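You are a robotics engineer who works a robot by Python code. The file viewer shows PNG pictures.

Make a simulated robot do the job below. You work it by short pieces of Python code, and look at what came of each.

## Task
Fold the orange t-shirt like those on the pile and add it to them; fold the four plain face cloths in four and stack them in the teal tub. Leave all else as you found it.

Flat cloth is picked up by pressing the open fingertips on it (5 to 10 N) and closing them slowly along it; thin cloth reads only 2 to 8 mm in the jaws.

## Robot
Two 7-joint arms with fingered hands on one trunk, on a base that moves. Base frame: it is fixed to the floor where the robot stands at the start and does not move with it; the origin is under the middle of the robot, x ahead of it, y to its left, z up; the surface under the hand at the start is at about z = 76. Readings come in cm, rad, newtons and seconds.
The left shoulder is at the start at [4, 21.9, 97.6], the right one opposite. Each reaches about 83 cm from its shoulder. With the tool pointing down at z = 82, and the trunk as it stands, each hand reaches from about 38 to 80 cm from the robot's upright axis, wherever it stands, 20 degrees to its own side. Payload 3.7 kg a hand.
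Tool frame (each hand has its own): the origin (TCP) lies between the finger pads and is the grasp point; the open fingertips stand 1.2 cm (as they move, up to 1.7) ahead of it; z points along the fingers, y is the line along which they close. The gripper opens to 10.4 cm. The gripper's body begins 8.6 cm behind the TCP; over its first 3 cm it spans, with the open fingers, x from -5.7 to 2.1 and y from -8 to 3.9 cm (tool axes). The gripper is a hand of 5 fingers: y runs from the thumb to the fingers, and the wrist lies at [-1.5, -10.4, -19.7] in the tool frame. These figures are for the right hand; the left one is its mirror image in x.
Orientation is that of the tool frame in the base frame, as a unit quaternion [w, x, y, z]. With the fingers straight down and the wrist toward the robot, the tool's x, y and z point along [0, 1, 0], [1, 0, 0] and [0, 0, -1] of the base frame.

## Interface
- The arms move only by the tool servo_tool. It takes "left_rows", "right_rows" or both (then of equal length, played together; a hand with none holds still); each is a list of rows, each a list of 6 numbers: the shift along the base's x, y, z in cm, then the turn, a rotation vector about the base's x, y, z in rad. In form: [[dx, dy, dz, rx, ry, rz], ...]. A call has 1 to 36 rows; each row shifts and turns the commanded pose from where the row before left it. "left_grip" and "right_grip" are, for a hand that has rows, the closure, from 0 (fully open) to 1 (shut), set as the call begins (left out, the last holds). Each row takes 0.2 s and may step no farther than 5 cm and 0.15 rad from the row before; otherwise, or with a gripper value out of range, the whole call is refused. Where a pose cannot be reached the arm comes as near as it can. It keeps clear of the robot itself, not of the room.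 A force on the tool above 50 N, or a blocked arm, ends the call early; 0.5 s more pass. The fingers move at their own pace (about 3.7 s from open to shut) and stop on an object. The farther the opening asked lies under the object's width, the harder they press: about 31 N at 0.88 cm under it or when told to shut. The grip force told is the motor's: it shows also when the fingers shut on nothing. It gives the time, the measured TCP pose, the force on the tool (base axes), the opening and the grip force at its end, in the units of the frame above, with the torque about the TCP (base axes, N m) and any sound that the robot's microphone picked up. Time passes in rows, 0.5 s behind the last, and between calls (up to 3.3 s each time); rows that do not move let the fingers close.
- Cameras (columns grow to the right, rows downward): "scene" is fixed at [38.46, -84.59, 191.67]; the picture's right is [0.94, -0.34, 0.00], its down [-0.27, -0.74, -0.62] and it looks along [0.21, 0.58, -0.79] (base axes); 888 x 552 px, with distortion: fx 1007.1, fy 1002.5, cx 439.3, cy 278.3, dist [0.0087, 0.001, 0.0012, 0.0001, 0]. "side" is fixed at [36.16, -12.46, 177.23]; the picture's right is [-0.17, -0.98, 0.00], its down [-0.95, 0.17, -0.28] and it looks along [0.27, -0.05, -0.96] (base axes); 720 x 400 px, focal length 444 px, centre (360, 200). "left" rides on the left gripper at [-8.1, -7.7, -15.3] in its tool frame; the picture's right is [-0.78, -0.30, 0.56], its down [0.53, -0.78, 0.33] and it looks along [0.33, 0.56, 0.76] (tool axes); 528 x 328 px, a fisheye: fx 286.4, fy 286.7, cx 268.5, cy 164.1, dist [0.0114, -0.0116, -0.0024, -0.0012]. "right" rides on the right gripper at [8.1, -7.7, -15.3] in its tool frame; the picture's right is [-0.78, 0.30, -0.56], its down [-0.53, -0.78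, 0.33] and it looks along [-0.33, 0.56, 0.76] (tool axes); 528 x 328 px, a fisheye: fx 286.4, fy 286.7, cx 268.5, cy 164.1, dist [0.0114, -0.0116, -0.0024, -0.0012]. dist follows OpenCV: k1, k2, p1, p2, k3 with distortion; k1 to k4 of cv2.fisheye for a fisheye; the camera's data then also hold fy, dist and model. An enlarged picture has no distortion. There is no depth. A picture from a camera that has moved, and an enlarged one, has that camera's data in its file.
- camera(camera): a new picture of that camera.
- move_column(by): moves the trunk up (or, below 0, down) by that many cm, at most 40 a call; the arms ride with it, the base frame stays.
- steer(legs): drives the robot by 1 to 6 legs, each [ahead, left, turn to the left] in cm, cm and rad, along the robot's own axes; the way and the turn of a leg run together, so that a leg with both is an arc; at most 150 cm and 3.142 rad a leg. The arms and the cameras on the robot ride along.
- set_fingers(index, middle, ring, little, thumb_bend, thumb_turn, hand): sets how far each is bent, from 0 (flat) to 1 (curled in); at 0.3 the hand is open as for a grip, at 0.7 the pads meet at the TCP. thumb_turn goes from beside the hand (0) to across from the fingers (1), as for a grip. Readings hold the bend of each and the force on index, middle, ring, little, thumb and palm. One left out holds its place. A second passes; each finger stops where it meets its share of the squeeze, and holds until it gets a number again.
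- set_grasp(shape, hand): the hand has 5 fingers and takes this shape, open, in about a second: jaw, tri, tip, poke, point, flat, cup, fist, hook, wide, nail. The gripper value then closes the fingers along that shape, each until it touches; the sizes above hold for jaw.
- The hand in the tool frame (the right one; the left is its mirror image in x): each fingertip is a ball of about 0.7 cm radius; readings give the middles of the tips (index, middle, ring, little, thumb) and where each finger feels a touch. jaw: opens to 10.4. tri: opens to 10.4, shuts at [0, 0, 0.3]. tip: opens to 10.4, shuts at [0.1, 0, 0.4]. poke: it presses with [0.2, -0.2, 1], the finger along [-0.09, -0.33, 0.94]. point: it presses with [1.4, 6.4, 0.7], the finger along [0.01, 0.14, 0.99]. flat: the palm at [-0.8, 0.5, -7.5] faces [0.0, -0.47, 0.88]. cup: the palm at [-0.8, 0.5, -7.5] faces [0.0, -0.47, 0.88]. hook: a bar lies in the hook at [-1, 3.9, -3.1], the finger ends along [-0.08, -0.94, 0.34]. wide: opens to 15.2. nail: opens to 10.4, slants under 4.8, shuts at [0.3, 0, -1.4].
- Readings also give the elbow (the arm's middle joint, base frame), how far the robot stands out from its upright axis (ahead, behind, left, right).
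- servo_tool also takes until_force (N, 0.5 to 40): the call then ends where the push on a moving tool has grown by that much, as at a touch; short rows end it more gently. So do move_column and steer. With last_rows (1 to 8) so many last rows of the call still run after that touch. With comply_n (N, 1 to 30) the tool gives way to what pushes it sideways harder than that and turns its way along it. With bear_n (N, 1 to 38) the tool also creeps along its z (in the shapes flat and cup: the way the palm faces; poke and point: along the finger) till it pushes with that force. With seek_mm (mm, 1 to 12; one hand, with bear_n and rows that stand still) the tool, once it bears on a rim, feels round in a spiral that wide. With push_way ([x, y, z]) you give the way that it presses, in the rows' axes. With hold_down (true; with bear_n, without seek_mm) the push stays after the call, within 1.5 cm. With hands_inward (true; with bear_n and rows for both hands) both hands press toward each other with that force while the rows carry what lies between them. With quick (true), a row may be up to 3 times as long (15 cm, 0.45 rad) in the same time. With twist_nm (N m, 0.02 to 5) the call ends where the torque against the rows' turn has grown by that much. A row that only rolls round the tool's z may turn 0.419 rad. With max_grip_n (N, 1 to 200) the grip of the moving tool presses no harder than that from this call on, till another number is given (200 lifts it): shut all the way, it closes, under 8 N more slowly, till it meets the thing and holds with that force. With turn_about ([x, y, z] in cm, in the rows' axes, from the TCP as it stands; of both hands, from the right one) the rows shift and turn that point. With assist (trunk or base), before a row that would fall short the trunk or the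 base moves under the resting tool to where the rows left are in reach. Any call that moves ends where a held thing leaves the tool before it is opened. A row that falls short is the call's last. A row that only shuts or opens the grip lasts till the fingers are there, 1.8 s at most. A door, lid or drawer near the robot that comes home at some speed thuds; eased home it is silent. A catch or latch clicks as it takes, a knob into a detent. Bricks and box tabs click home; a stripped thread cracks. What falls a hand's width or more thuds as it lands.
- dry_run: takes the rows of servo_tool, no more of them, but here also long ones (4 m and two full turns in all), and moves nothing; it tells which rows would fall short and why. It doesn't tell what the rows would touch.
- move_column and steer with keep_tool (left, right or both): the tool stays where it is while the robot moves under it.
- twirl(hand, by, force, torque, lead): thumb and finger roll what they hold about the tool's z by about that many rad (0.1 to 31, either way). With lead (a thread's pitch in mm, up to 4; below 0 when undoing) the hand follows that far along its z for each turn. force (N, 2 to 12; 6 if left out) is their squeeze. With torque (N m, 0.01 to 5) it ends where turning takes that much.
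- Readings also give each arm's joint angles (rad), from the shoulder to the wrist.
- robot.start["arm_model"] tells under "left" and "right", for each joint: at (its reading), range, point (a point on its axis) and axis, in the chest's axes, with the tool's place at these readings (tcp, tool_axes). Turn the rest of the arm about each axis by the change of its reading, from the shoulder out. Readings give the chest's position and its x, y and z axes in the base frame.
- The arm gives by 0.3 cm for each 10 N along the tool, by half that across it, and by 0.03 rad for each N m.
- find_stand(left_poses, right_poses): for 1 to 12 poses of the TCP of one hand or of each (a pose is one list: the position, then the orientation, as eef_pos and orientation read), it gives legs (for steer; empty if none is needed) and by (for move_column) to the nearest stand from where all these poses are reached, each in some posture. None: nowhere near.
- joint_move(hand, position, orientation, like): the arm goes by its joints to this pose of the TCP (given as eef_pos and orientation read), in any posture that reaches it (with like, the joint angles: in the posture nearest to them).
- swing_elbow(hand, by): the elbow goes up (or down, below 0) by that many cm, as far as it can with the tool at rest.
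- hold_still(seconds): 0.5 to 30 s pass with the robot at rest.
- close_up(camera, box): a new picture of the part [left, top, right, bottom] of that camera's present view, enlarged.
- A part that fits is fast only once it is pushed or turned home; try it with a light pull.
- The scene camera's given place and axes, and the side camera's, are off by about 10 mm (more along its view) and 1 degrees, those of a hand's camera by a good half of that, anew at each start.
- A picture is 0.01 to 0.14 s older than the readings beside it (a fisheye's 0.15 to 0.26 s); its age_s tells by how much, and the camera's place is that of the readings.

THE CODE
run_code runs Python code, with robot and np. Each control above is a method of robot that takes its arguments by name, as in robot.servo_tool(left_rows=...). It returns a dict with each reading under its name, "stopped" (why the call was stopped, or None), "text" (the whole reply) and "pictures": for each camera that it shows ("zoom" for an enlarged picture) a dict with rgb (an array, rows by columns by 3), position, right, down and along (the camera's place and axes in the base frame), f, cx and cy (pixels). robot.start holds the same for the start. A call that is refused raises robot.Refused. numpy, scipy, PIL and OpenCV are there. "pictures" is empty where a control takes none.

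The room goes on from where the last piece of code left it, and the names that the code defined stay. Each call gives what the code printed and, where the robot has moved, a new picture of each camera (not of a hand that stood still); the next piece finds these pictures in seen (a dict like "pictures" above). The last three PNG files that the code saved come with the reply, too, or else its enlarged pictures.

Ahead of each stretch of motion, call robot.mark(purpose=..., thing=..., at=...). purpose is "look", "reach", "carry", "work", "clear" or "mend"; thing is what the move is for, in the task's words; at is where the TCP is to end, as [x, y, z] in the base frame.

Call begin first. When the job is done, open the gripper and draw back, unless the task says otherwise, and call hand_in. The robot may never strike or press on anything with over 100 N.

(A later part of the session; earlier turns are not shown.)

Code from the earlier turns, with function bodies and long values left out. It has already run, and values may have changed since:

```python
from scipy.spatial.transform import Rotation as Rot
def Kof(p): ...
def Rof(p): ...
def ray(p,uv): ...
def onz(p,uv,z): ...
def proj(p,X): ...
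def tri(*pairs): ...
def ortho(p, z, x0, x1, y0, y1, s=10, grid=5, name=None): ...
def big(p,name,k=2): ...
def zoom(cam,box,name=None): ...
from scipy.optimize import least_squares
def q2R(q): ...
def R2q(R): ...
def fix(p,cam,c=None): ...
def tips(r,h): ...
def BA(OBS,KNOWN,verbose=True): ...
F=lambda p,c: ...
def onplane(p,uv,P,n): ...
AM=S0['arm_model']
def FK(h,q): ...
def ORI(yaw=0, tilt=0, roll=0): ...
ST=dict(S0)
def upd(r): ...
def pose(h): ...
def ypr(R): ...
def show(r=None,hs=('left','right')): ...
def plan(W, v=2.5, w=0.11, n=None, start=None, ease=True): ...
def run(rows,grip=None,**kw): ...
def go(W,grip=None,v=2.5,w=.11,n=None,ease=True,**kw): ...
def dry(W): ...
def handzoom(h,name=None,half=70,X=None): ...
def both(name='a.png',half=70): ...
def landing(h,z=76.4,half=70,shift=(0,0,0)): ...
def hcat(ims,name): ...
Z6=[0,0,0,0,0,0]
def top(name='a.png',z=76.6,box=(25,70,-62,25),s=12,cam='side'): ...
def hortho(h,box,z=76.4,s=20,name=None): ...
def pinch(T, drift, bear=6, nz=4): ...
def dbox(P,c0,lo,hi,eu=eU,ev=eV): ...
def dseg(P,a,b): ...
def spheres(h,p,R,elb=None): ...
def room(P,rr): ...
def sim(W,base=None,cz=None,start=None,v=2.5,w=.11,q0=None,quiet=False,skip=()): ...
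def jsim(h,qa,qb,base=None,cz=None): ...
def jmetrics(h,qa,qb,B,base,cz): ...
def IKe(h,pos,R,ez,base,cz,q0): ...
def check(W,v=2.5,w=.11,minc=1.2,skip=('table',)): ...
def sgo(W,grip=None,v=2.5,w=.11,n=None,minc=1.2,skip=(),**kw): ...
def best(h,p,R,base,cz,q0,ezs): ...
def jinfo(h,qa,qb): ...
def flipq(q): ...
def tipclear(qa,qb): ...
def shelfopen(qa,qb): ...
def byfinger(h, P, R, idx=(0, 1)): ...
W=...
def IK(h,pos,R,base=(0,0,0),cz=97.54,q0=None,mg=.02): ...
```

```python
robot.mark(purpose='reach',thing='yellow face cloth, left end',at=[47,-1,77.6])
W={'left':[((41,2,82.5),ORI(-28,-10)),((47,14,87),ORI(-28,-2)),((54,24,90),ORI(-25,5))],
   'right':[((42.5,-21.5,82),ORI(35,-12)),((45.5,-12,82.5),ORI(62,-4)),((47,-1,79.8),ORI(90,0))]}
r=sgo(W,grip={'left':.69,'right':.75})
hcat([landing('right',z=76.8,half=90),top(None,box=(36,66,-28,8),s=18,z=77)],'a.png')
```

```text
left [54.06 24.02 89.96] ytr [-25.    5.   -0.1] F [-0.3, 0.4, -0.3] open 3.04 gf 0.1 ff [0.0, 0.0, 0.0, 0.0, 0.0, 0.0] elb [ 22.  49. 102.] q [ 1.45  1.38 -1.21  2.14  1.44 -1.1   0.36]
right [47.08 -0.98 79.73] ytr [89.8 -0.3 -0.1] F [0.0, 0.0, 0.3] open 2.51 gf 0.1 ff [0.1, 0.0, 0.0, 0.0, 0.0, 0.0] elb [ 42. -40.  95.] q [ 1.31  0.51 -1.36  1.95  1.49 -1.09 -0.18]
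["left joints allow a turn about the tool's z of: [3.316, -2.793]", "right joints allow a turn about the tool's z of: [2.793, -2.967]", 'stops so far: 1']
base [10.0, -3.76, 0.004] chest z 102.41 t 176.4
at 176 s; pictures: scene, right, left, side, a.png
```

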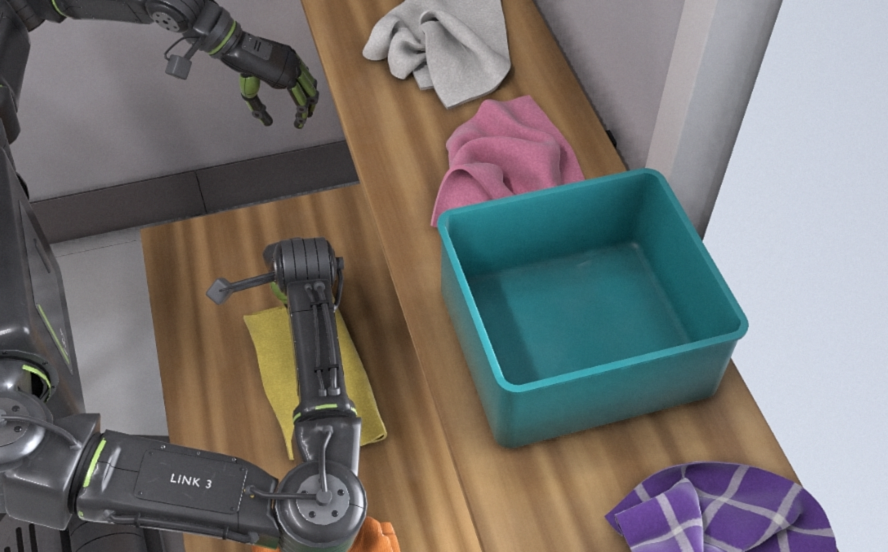

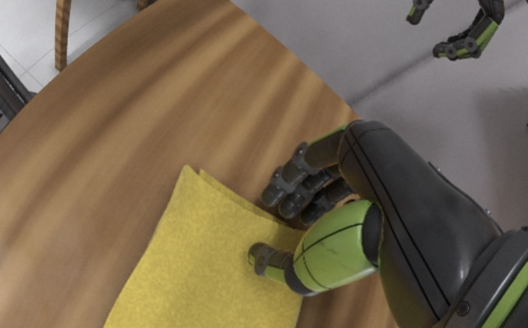

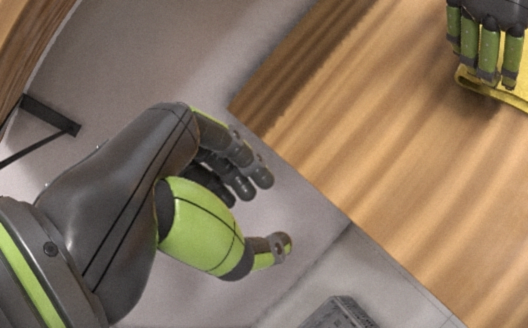

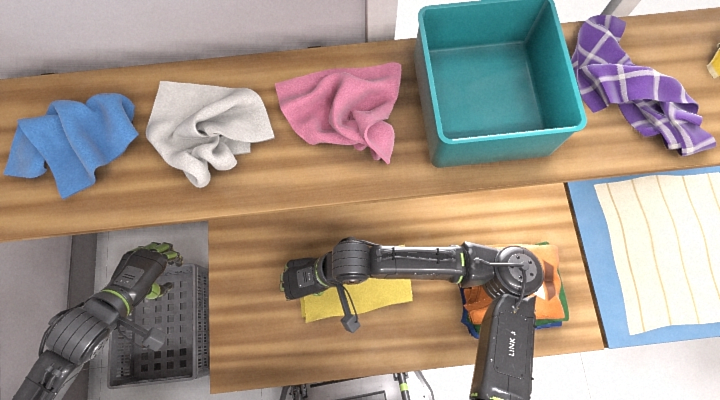

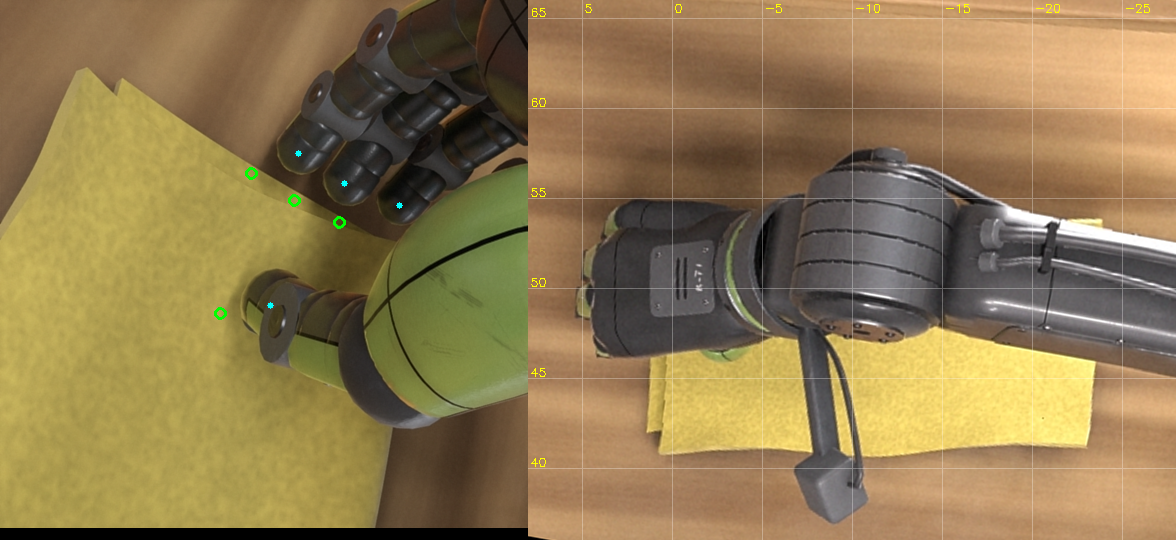

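```python
r=pinch({'right':((47.0,-1.1,77.9),ORI(90))},{'right':(0,-.5)},bear=5)
print(ST['right_fingertips'])
a=handzoom('right',half=100)['rgb']
robot.mark(purpose='work',thing='yellow face cloth',at=[47.2,-19.3,79.8])
r=sgo({'right':[((47,-3.5,81.3),ORI(90,6)),((47,-7.3,85),ORI(90,14)),((47.1,-11.5,86),ORI(90,20))]},v=1.8)
hcat([a,handzoom('right',half=140)['rgb'],zoom('left',[400,0,528,150])['rgb']],'a.png')
```

```text
right [46.96 -1.14 77.56] ytr [89.8  0.1 -0.3] F [0.4, -0.8, 3.9] open 2.58 gf 0.0 ff [0.1, 0.0, 0.1, 0.1, 0.1, 0.0] elb [ 41. -40.  94.] q [ 1.26  0.52 -1.38  1.95  1.45 -1.06 -0.2 ]
["right joints allow a turn about the tool's z of: [2.793, -2.967]", 'stops so far: 1']
base [10.0, -3.76, 0.004] chest z 102.42 t 178.4
right [46.96 -1.51 77.61] ytr [89.8  0.2 -0.3] F [0.1, 1.5, 4.5] open 0.0 gf 31.1 ff [0.0, 0.0, 0.1, 0.1, 0.0, 0.1] elb [ 41. -40.  94.] q [ 1.26  0.54 -1.38  1.96  1.46 -1.06 -0.21]
["right joints allow a turn about the tool's z of: [2.793, -2.967]", 'stops so far: 1']
base [10.0, -3.76, 0.004] chest z 102.41 t 181.4
[[0.71, 0.35, 0.48], [-1.43, 0.33, 0.39], [-2.8, -0.13, -0.01], [-4.27, 0.19, -1.21], [-0.38, -0.73, 0.22]]
right [ 47.07 -11.66  85.75] ytr [90.2 19.9  0.2] F [0.3, -0.4, -0.1] open 0.0 gf 31.3 ff [0.0, 0.0, 0.0, 0.0, 0.0, 0.0] elb [ 31. -51.  94.] q [ 1.09  0.97 -1.03  2.06  1.98 -0.98 -0.7 ]
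["right joints allow a turn about the tool's z of: [2.967, -2.793]", 'stops so far: 1']
base [10.0, -3.76, 0.004] chest z 102.42 t 183.8
at 184 s; pictures: scene, right, side, a.png
```

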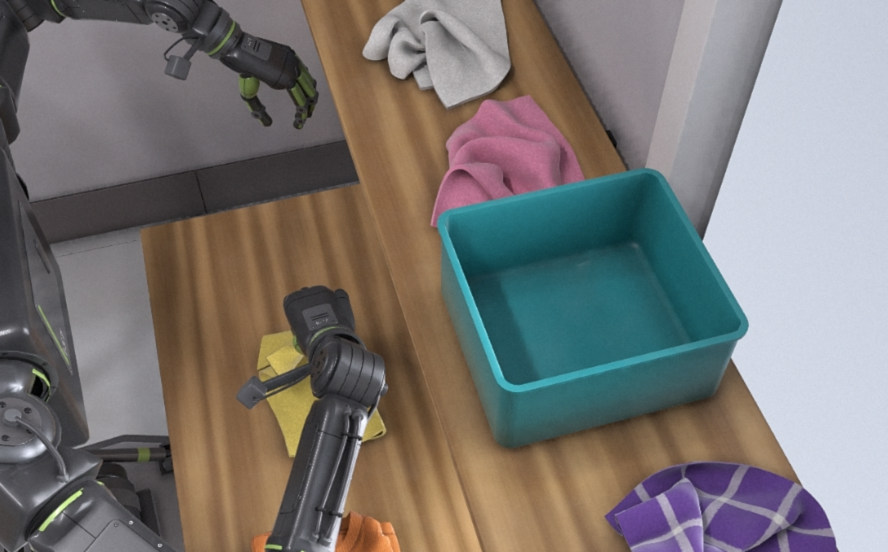

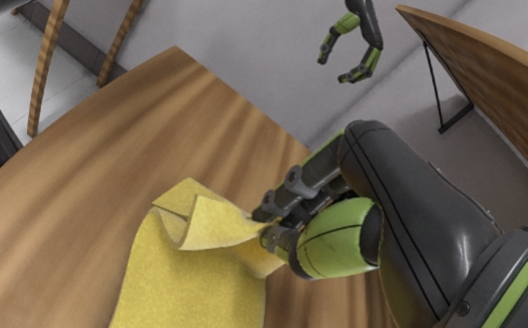

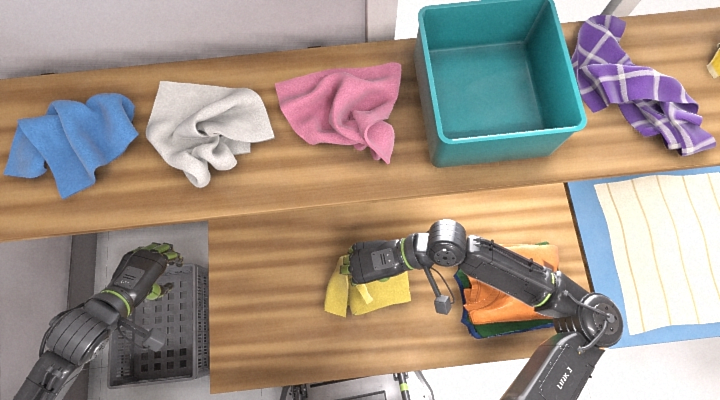

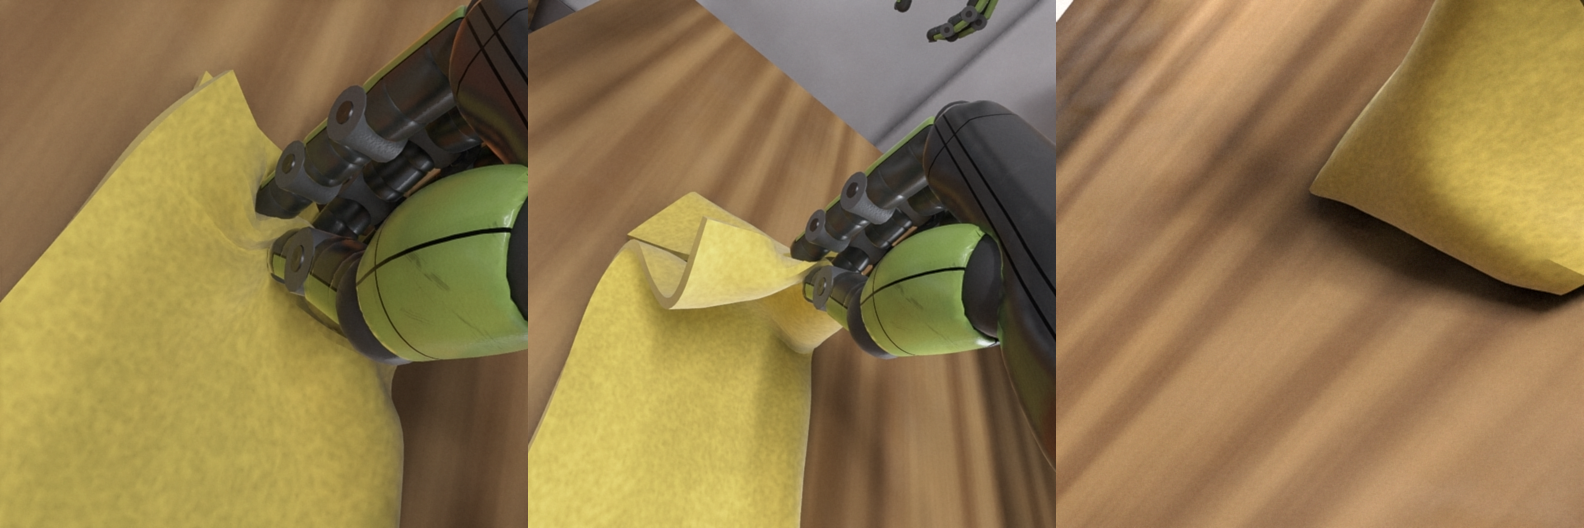

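```python
hcat([zoom('side',[300,225,430,330])['rgb'],zoom('scene',[220,300,400,470])['rgb']],'a.png')
hcat([zoom('right',[130,160,300,300])['rgb'],zoom('left',[420,0,528,100])['rgb']],'b.png')
```

```text
at 184 s; pictures: a.png, b.png
```

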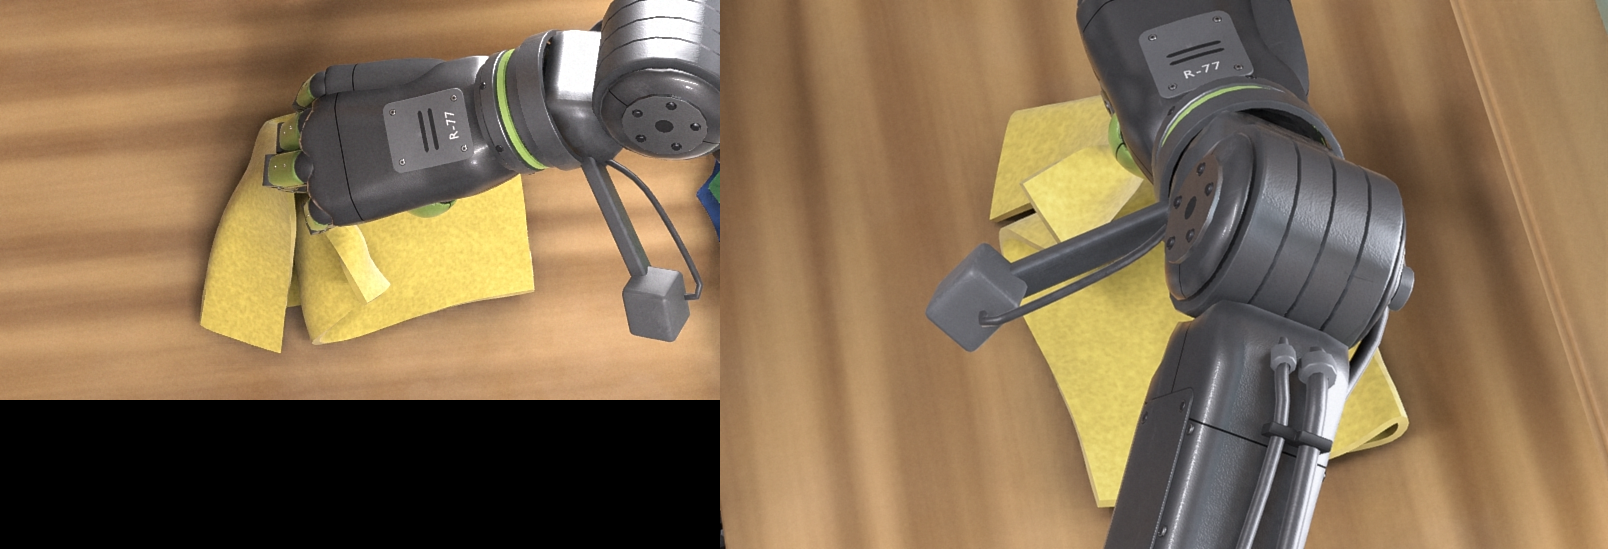

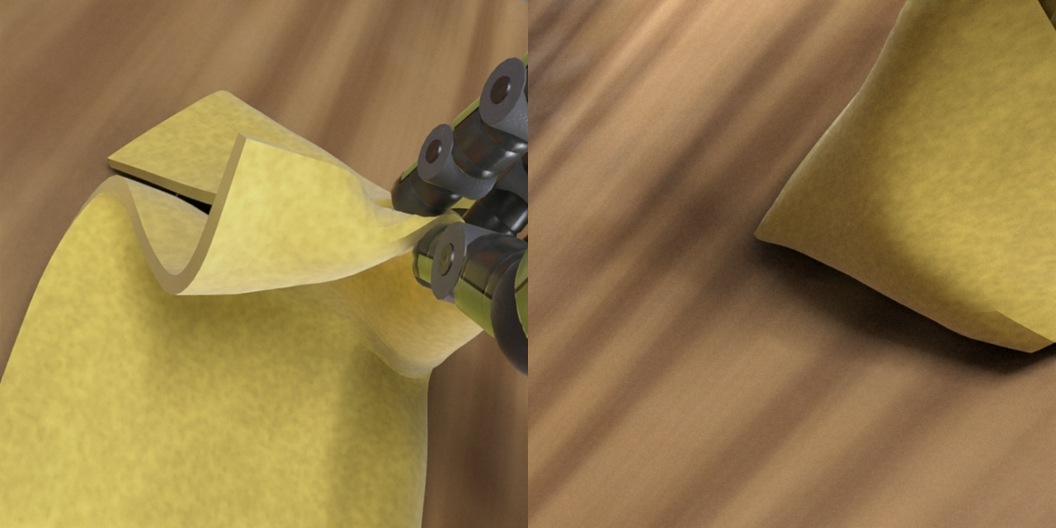

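```python
r=sgo({'right':[((47.1,-16,84),ORI(90,18)),((47.1,-19.3,79.9),ORI(90,12))]},v=1.6)
hcat([handzoom('right',half=140)['rgb'],top(None,box=(34,62,-28,4),s=18,z=77.3),top(None,box=(34,62,-28,4),s=18,z=77.3,cam='scene')],'a.png')
```

```text
right [ 47.16 -19.16  79.94] ytr [90.2 12.2 -0. ] F [0.2, -0.5, 0.0] open 0.0 gf 31.0 ff [0.1, 0.1, 0.0, 0.0, 0.0, 0.1] elb [ 27. -54.  95.] q [ 1.    1.12 -1.06  2.01  1.98 -1.06 -0.9 ]
["right joints allow a turn about the tool's z of: [2.967, -2.793]", 'stops so far: 1']
base [10.0, -3.76, 0.004] chest z 102.45 t 186.9
at 187 s; pictures: scene, right, side, a.png
```

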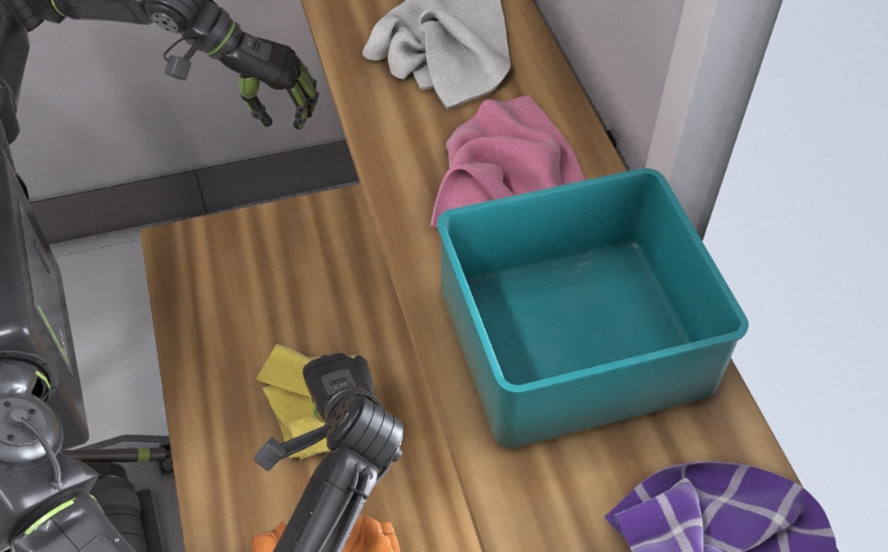

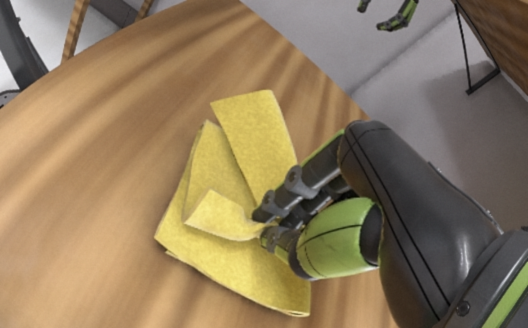

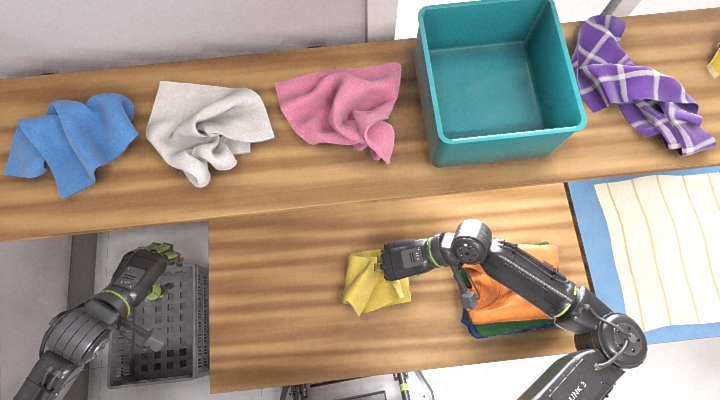

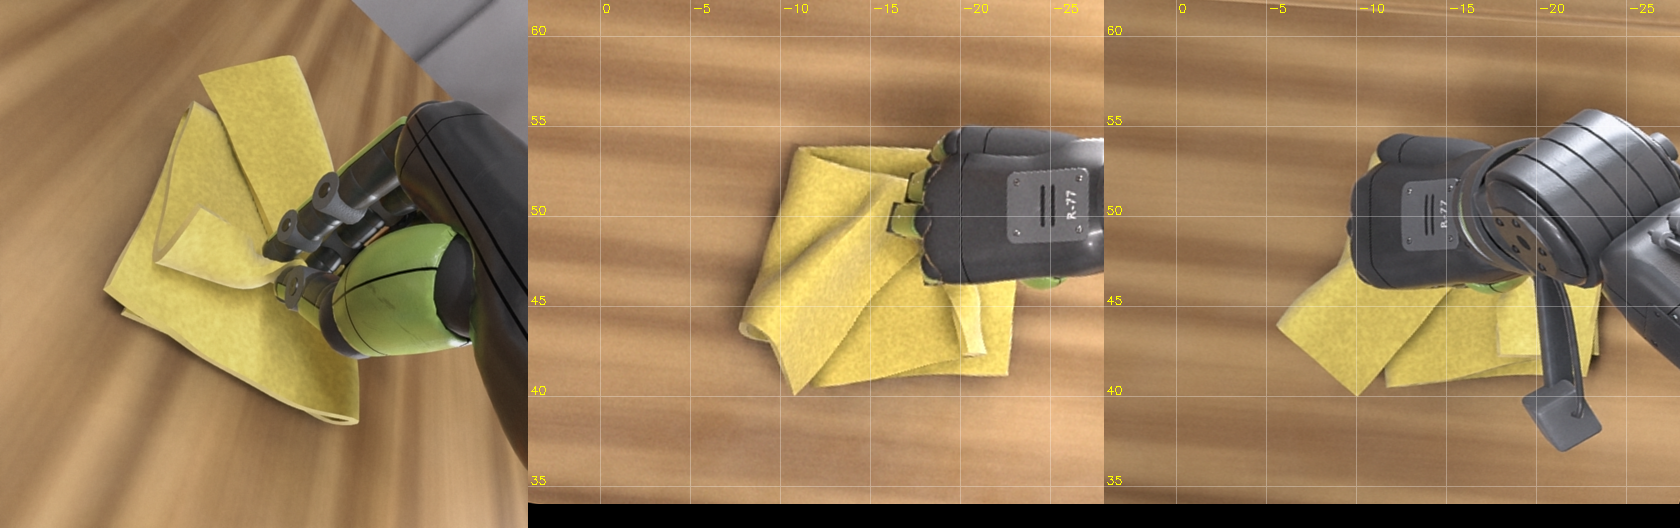

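```python
r=go({'right':[((47.1,-22.3,79.5),ORI(90,2))]},grip=.7,n=8);show(r,['right'])
hcat([handzoom('right',half=140)['rgb'],top(None,box=(34,62,-28,4),s=18,z=77.3),top(None,box=(34,62,-28,4),s=18,z=77.3,cam='scene')],'a.png')
```

```text
right [ 47.01 -22.43  79.47] ytr [89.9  1.8  0.1] F [0.3, -0.1, 0.2] open 3.11 gf 0.1 ff [0.1, 0.1, 0.1, 0.0, 0.1, 0.2] elb [ 28. -54.  96.] q [ 1.07  1.13 -1.09  2.03  1.86 -1.18 -0.8 ]
["right joints allow a turn about the tool's z of: [2.967, -2.793]", 'stops so far: 1']
base [10.0, -3.76, 0.004] chest z 102.45 t 189.0
at 189 s; pictures: scene, right, side, a.png
```

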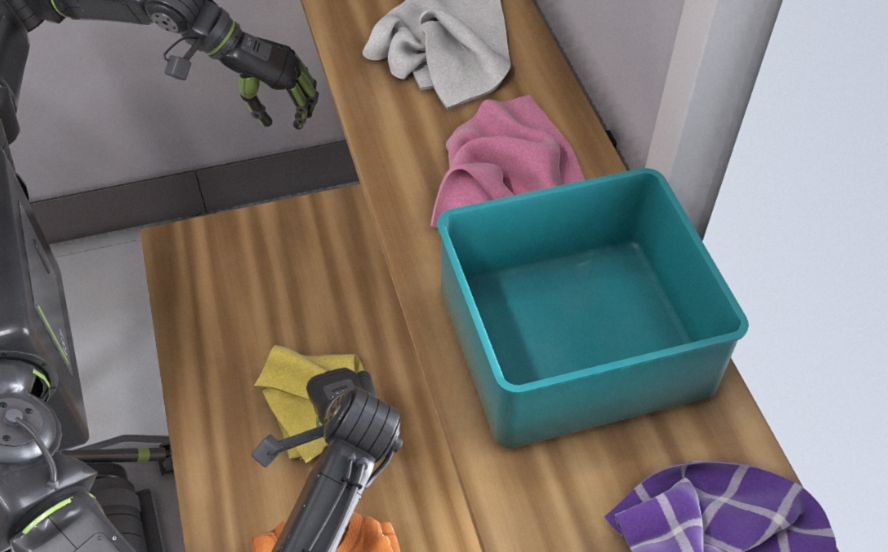

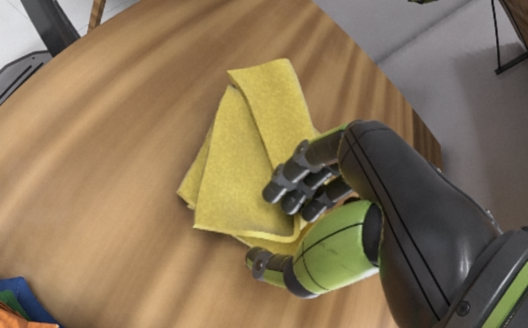

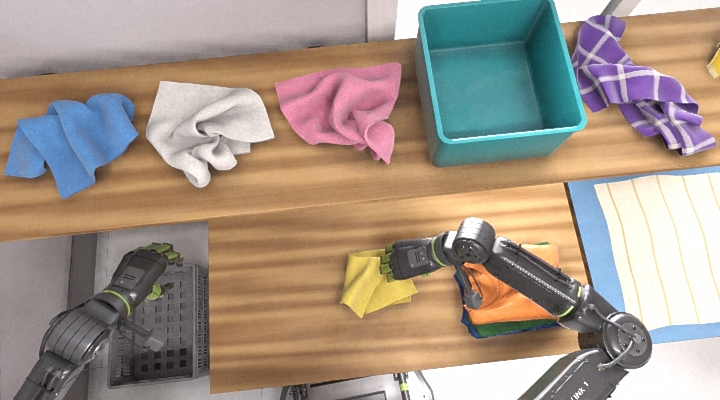

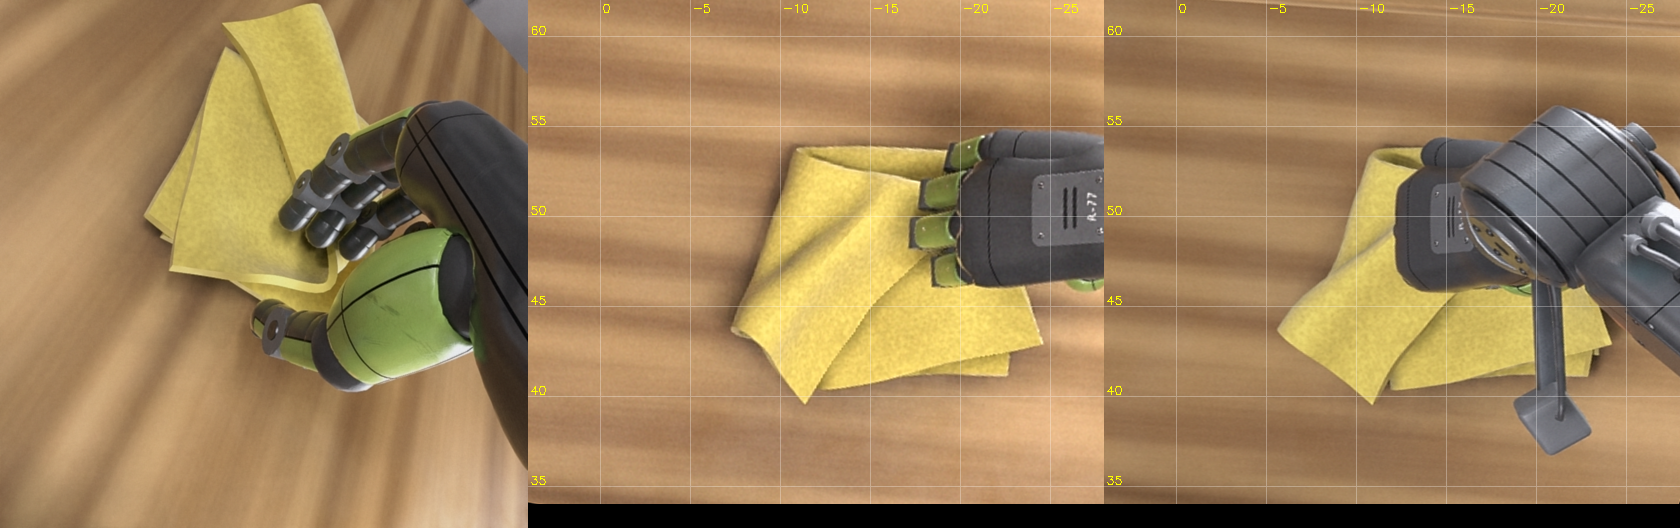

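```python
robot.mark(purpose='mend',thing='yellow face cloth, lagging corner',at=[42,-10.3,78.3])
W={'right':[((47.5,-24.5,83),ORI(88,5)),((50,-30,88),ORI(75,12)),((51,-33,89),ORI(70,15))],
   'left':[((53,22,89.5),ORI(-26,5)),((46,2,85),ORI(-38,2)),((42,-10.3,81.5),ORI(-45,0))]}
r=sgo(W,grip={'left':.72,'right':.72})
zl=handzoom('left',half=100,X=np.array([43,-13,77.5]));zr=handzoom('right',half=70,X=np.array([45,-15,77.5]))
hcat([zl['rgb'],zr['rgb']],'a.png')
hcat([top(None,box=(34,62,-28,4),s=18,z=77.3),top(None,box=(34,62,-28,4),s=18,z=77.3,cam='scene')],'b.png')
```

```text
right [ 50.99 -32.95  88.97] ytr [69.9 14.8 -0.1] F [0.5, -0.4, -0.3] open 2.76 gf 0.0 ff [0.0, 0.0, 0.0, 0.0, 0.0, 0.0] elb [ 20. -57. 101.] q [ 1.08  1.43 -0.93  1.86  2.23 -1.13 -0.92]
left [ 42.08 -10.26  81.45] ytr [-44.8  -0.    0.3] F [-0.2, 0.1, -0.2] open 2.9 gf 0.0 ff [0.0, 0.1, 0.1, 0.0, 0.0, 0.0] elb [44. 26. 97.] q [ 1.39  0.32 -1.46  2.27  0.88 -1.45  1.14]
["left joints allow a turn about the tool's z of: [4.014, -1.92]", "right joints allow a turn about the tool's z of: [3.316, -2.443]", 'stops so far: 1']
base [10.0, -3.76, 0.004] chest z 102.38 t 193.8
at 194 s; pictures: scene, right, left, side, a.png, b.png
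```

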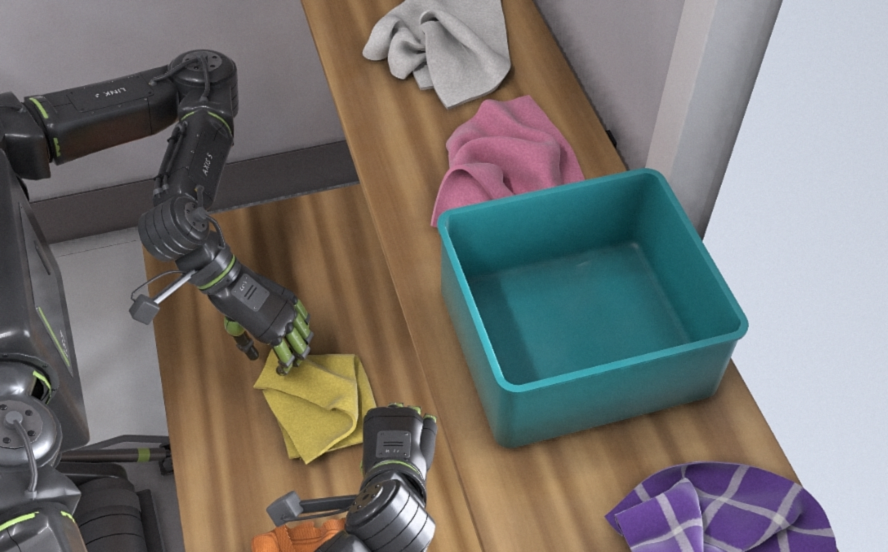

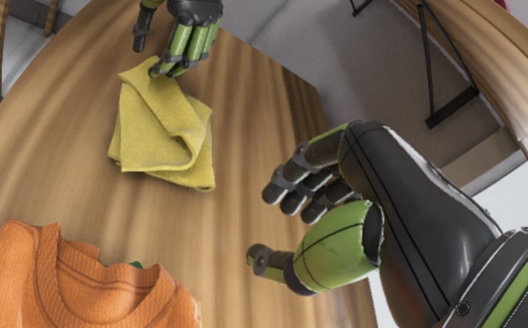

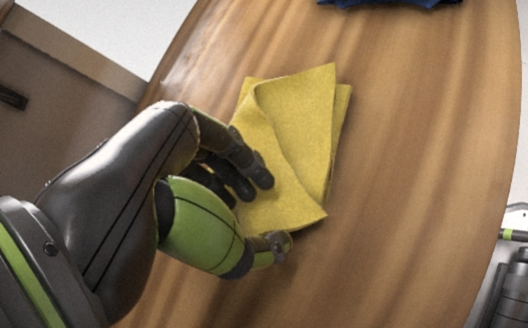

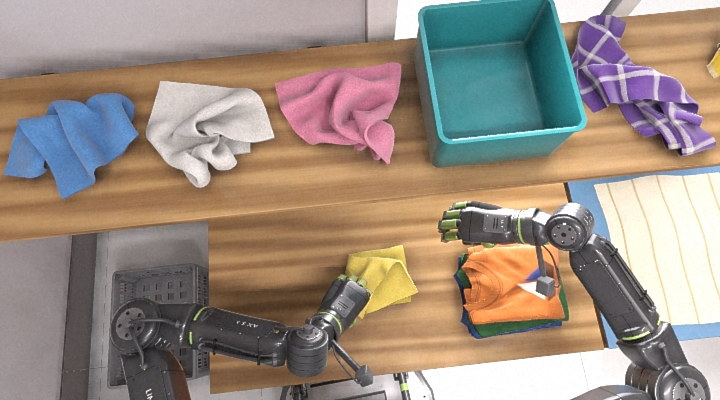

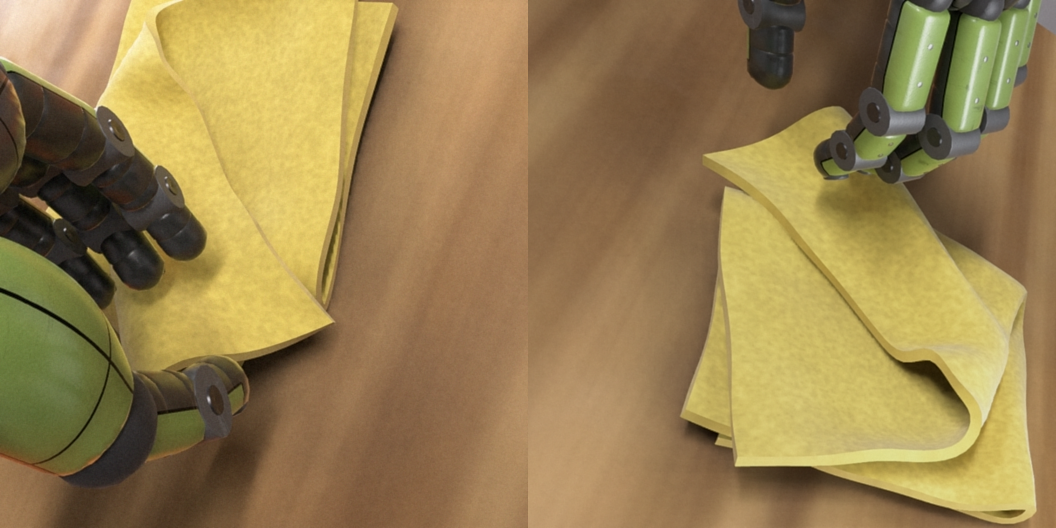

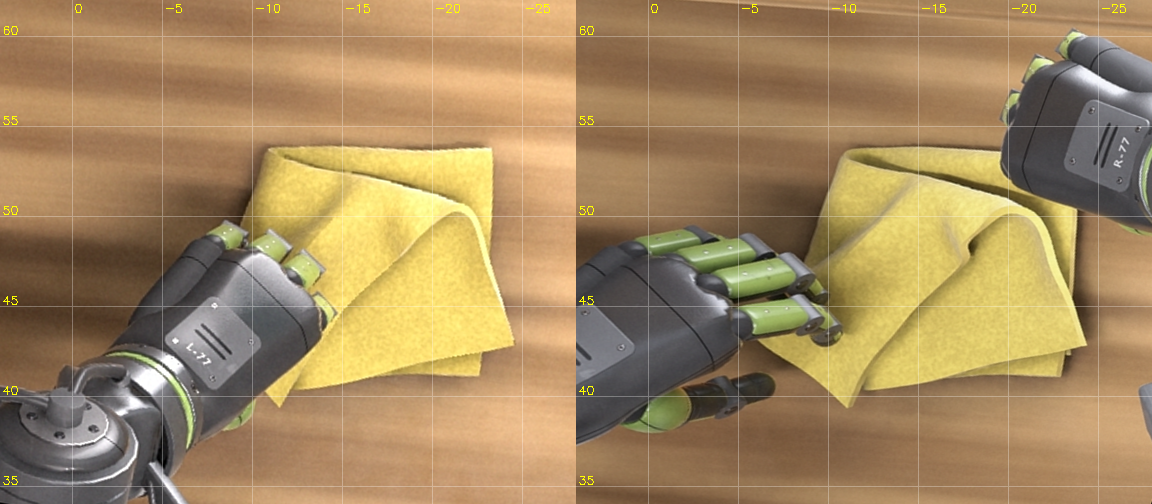

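```python
print(tri((fix(zl,'left'),(334,321)),(fix(zr,'right'),(175,155))))
print('inner fold corner',tri((fix(zl,'left'),(328,305)),(fix(zr,'right'),(197,187))))
print('edge pts',onz(fix(zr,'right'),[(240,140),(275,120),(307,108)],78).round(1),onz(fix(zr,'right'),[(240,140),(275,120),(307,108)],79).round(1))
print(onz(fix(zl,'left'),[(290,345),(250,358)],78).round(1),onz(fix(zl,'left'),[(290,345),(250,358)],79).round(1))
print(tips(ST,'left').round(1))
hcat([landing('left',z=77.8,half=100)],'a.png')
```

```text
(array([ 39.03, -11.62,  78.61]), [0.1, 0.1])
inner fold corner (array([ 39.9 , -12.03,  77.81]), [0.25, 0.25])
edge pts [[41.1 -8.2 78. ]
 [42.1 -5.8 78. ]
 [43.3 -3.8 78. ]] [[41.  -9.5 79. ]
 [42.  -7.2 79. ]
 [43.1 -5.3 79. ]]
[[ 40.3 -10.6  78. ]
 [ 41.5  -9.8  78. ]] [[ 39.8 -10.6  79. ]
 [ 40.9  -9.8  79. ]]
[[ 43.2 -12.2  81. ]
 [ 44.3 -11.   81.1]
 [ 45.6  -9.8  81.5]
 [ 46.8  -9.   82.6]
 [ 40.4  -8.7  81.1]]
at 194 s; pictures: a.png
```

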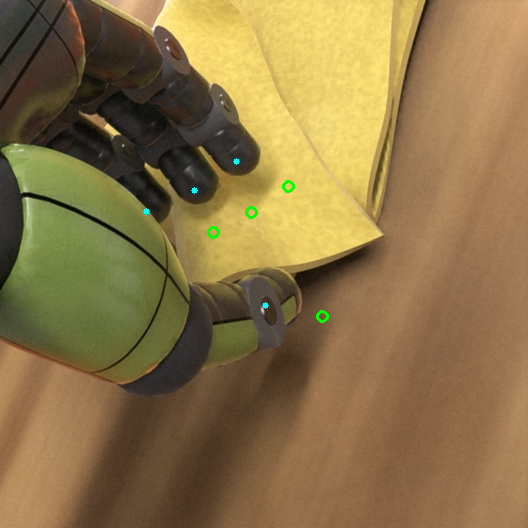

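```python
r=sgo({'left':[((40.6,-9.9,80.0),ORI(-45,18)),((40.9,-10.2,78.7),ORI(-45,24)),((41.5,-10.8,78.5),ORI(-45,25))]},v=1.2)
a=handzoom('right',half=60,X=np.array([43,-13,77.5]))['rgb']
r=run({'left':[Z6]*5},grip=1.0);show(r,['left'])
hcat([a,handzoom('right',half=60,X=np.array([43,-13,77.5]))['rgb'],handzoom('left',half=100)['rgb']],'a.png')
```

```text
left [ 41.45 -10.78  78.59] ytr [-44.9  24.9  -0.2] F [-0.2, 0.1, 0.2] open 2.9 gf 0.0 ff [0.1, 0.0, 0.0, 0.0, 0.1, 0.1] elb [40. 30. 90.] q [ 1.14  0.47 -1.69  2.46  0.06 -1.3   1.3 ]
["left joints allow a turn about the tool's z of: [2.443, -0.698]", 'stops so far: 1']
base [10.01, -3.76, 0.004] chest z 102.41 t 195.5
left [ 41.47 -10.76  78.61] ytr [-44.8  24.9  -0.1] F [-0.1, 0.3, 0.2] open 0.0 gf 31.1 ff [0.0, 0.0, 0.0, 0.0, 0.0, 0.1] elb [40. 30. 90.] q [ 1.14  0.47 -1.69  2.46  0.06 -1.3   1.3 ]
["left joints allow a turn about the tool's z of: [2.443, -0.698]", 'stops so far: 1']
base [10.0, -3.76, 0.004] chest z 102.41 t 198.0
at 198 s; pictures: scene, left, side, a.png
```

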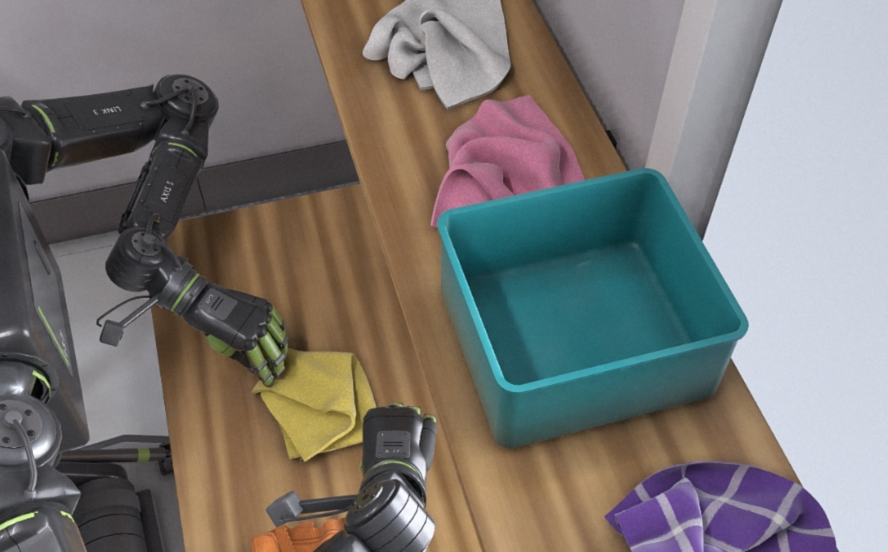

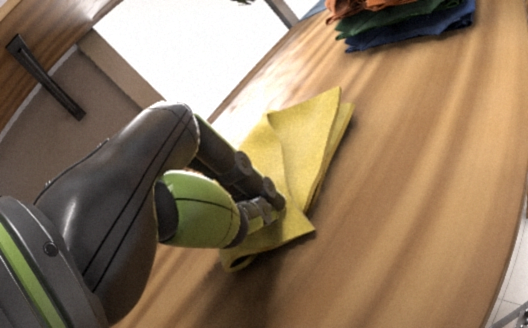

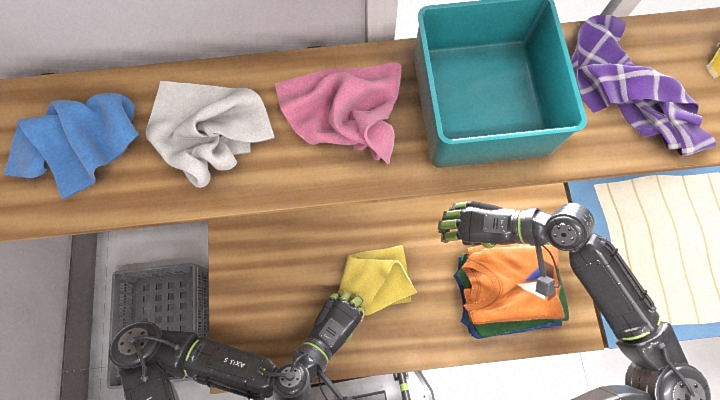

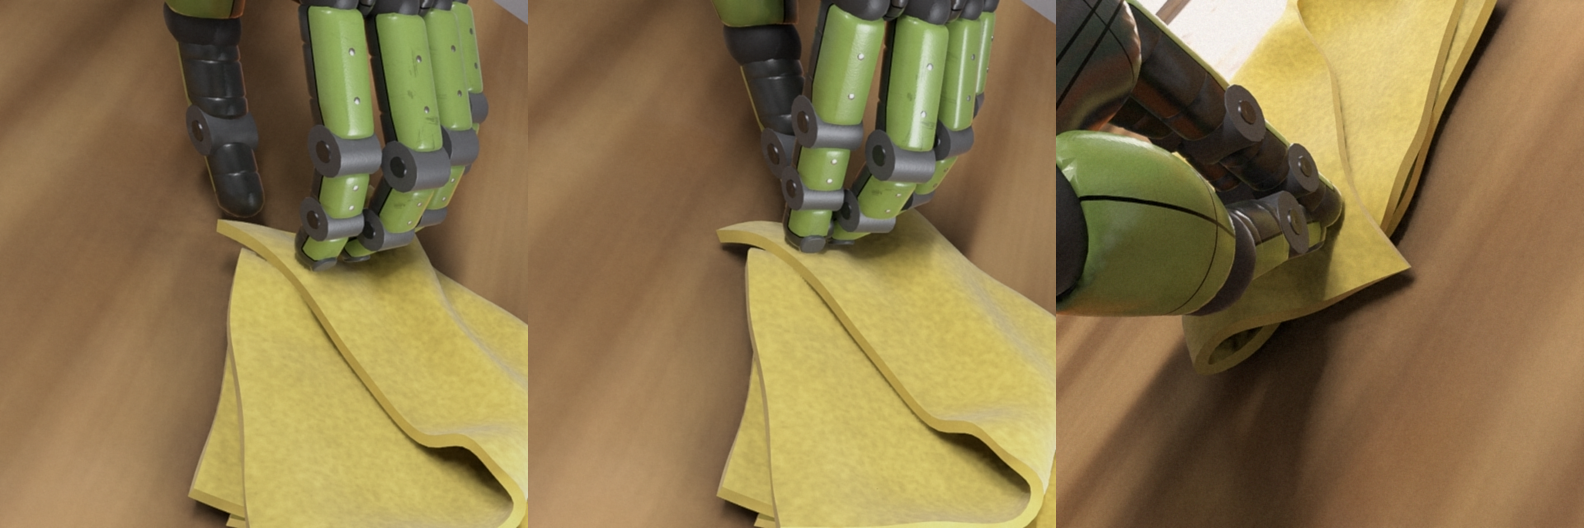

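```python
r=sgo({'left':[((41.7,-12.5,78.85),ORI(-43,19)),((42.0,-16.5,79.0),ORI(-36,10))]},v=1.0)
hcat([handzoom('right',half=60,X=np.array([44,-16,77.5]))['rgb'],handzoom('left',half=100)['rgb'],top(None,box=(34,62,-28,4),s=18,z=77.3,cam='scene')],'a.png')
```

```text
left [ 41.93 -16.55  78.99] ytr [-36.   10.1   0.1] F [0.0, 0.3, 0.3] open 0.0 gf 30.7 ff [0.0, 0.0, 0.0, 0.0, 0.0, 0.0] elb [44. 19. 92.] q [ 1.22  0.1  -1.54  2.2   0.46 -1.61  1.34]
["left joints allow a turn about the tool's z of: [4.189, -1.571]", 'stops so far: 1']
base [10.0, -3.76, 0.004] chest z 102.32 t 201.8
at 202 s; pictures: scene, left, side, a.png
```

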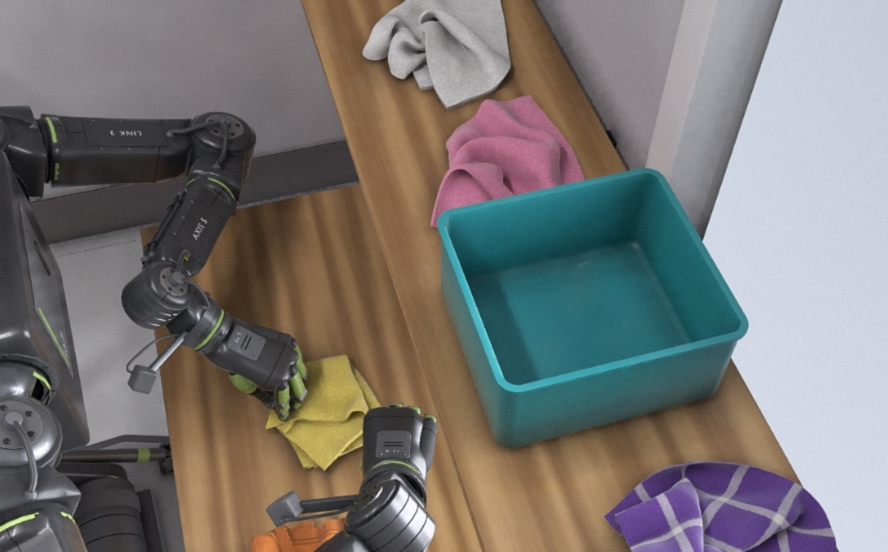

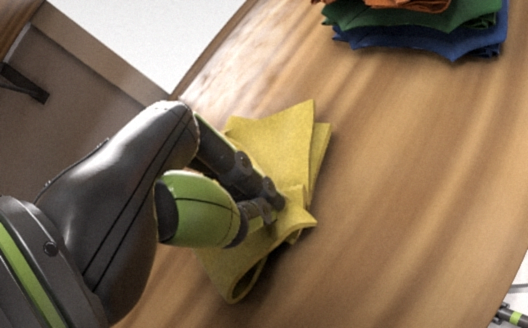

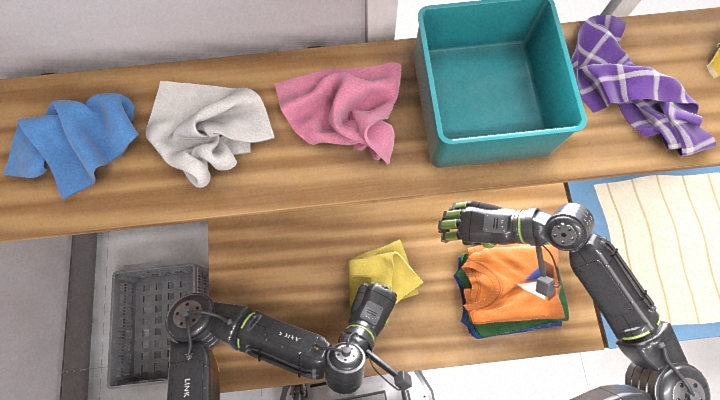

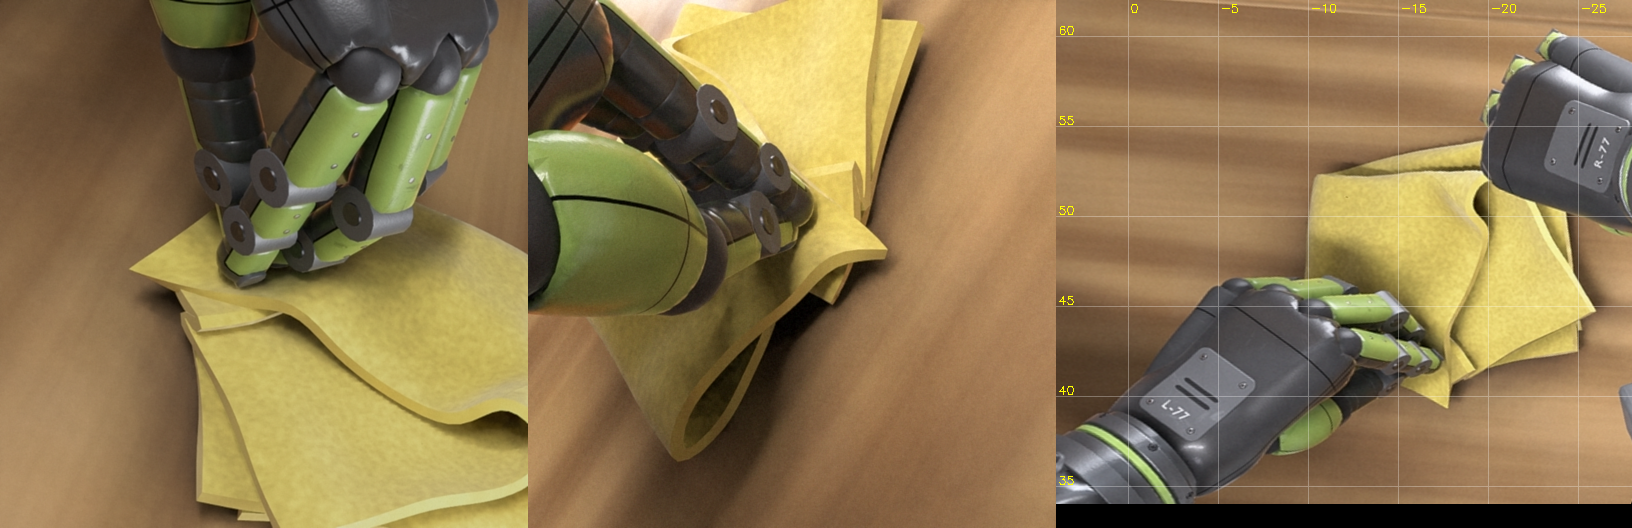

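```python
r=sgo({'left':[((41.8,-15.8,81.5),ORI(-38,8)),((41.5,-10,84.5),ORI(-45,5))]},grip=.72,v=1.8)
zl=handzoom('left',half=100,X=np.array([45,-18,77.5]));zr=handzoom('right',half=70,X=np.array([45,-17,77.5]))
hcat([zl['rgb'],zr['rgb']],'a.png')
hcat([top(None,box=(34,62,-30,2),s=18,z=77.3),top(None,box=(34,62,-30,2),s=18,z=77.3,cam='scene')],'b.png')
```

```text
left [41.51 -9.98 84.56] ytr [-44.8   5.5  -0.3] F [-0.3, 0.3, 0.0] open 2.83 gf 0.0 ff [0.1, 0.0, 0.0, 0.0, 0.0, 0.0] elb [43. 26. 95.] q [ 1.31  0.33 -1.33  2.36  0.83 -1.54  1.12]
["left joints allow a turn about the tool's z of: [4.014, -1.745]", 'stops so far: 1']
base [10.0, -3.76, 0.004] chest z 102.44 t 205.7
at 206 s; pictures: scene, left, side, a.png, b.png
```

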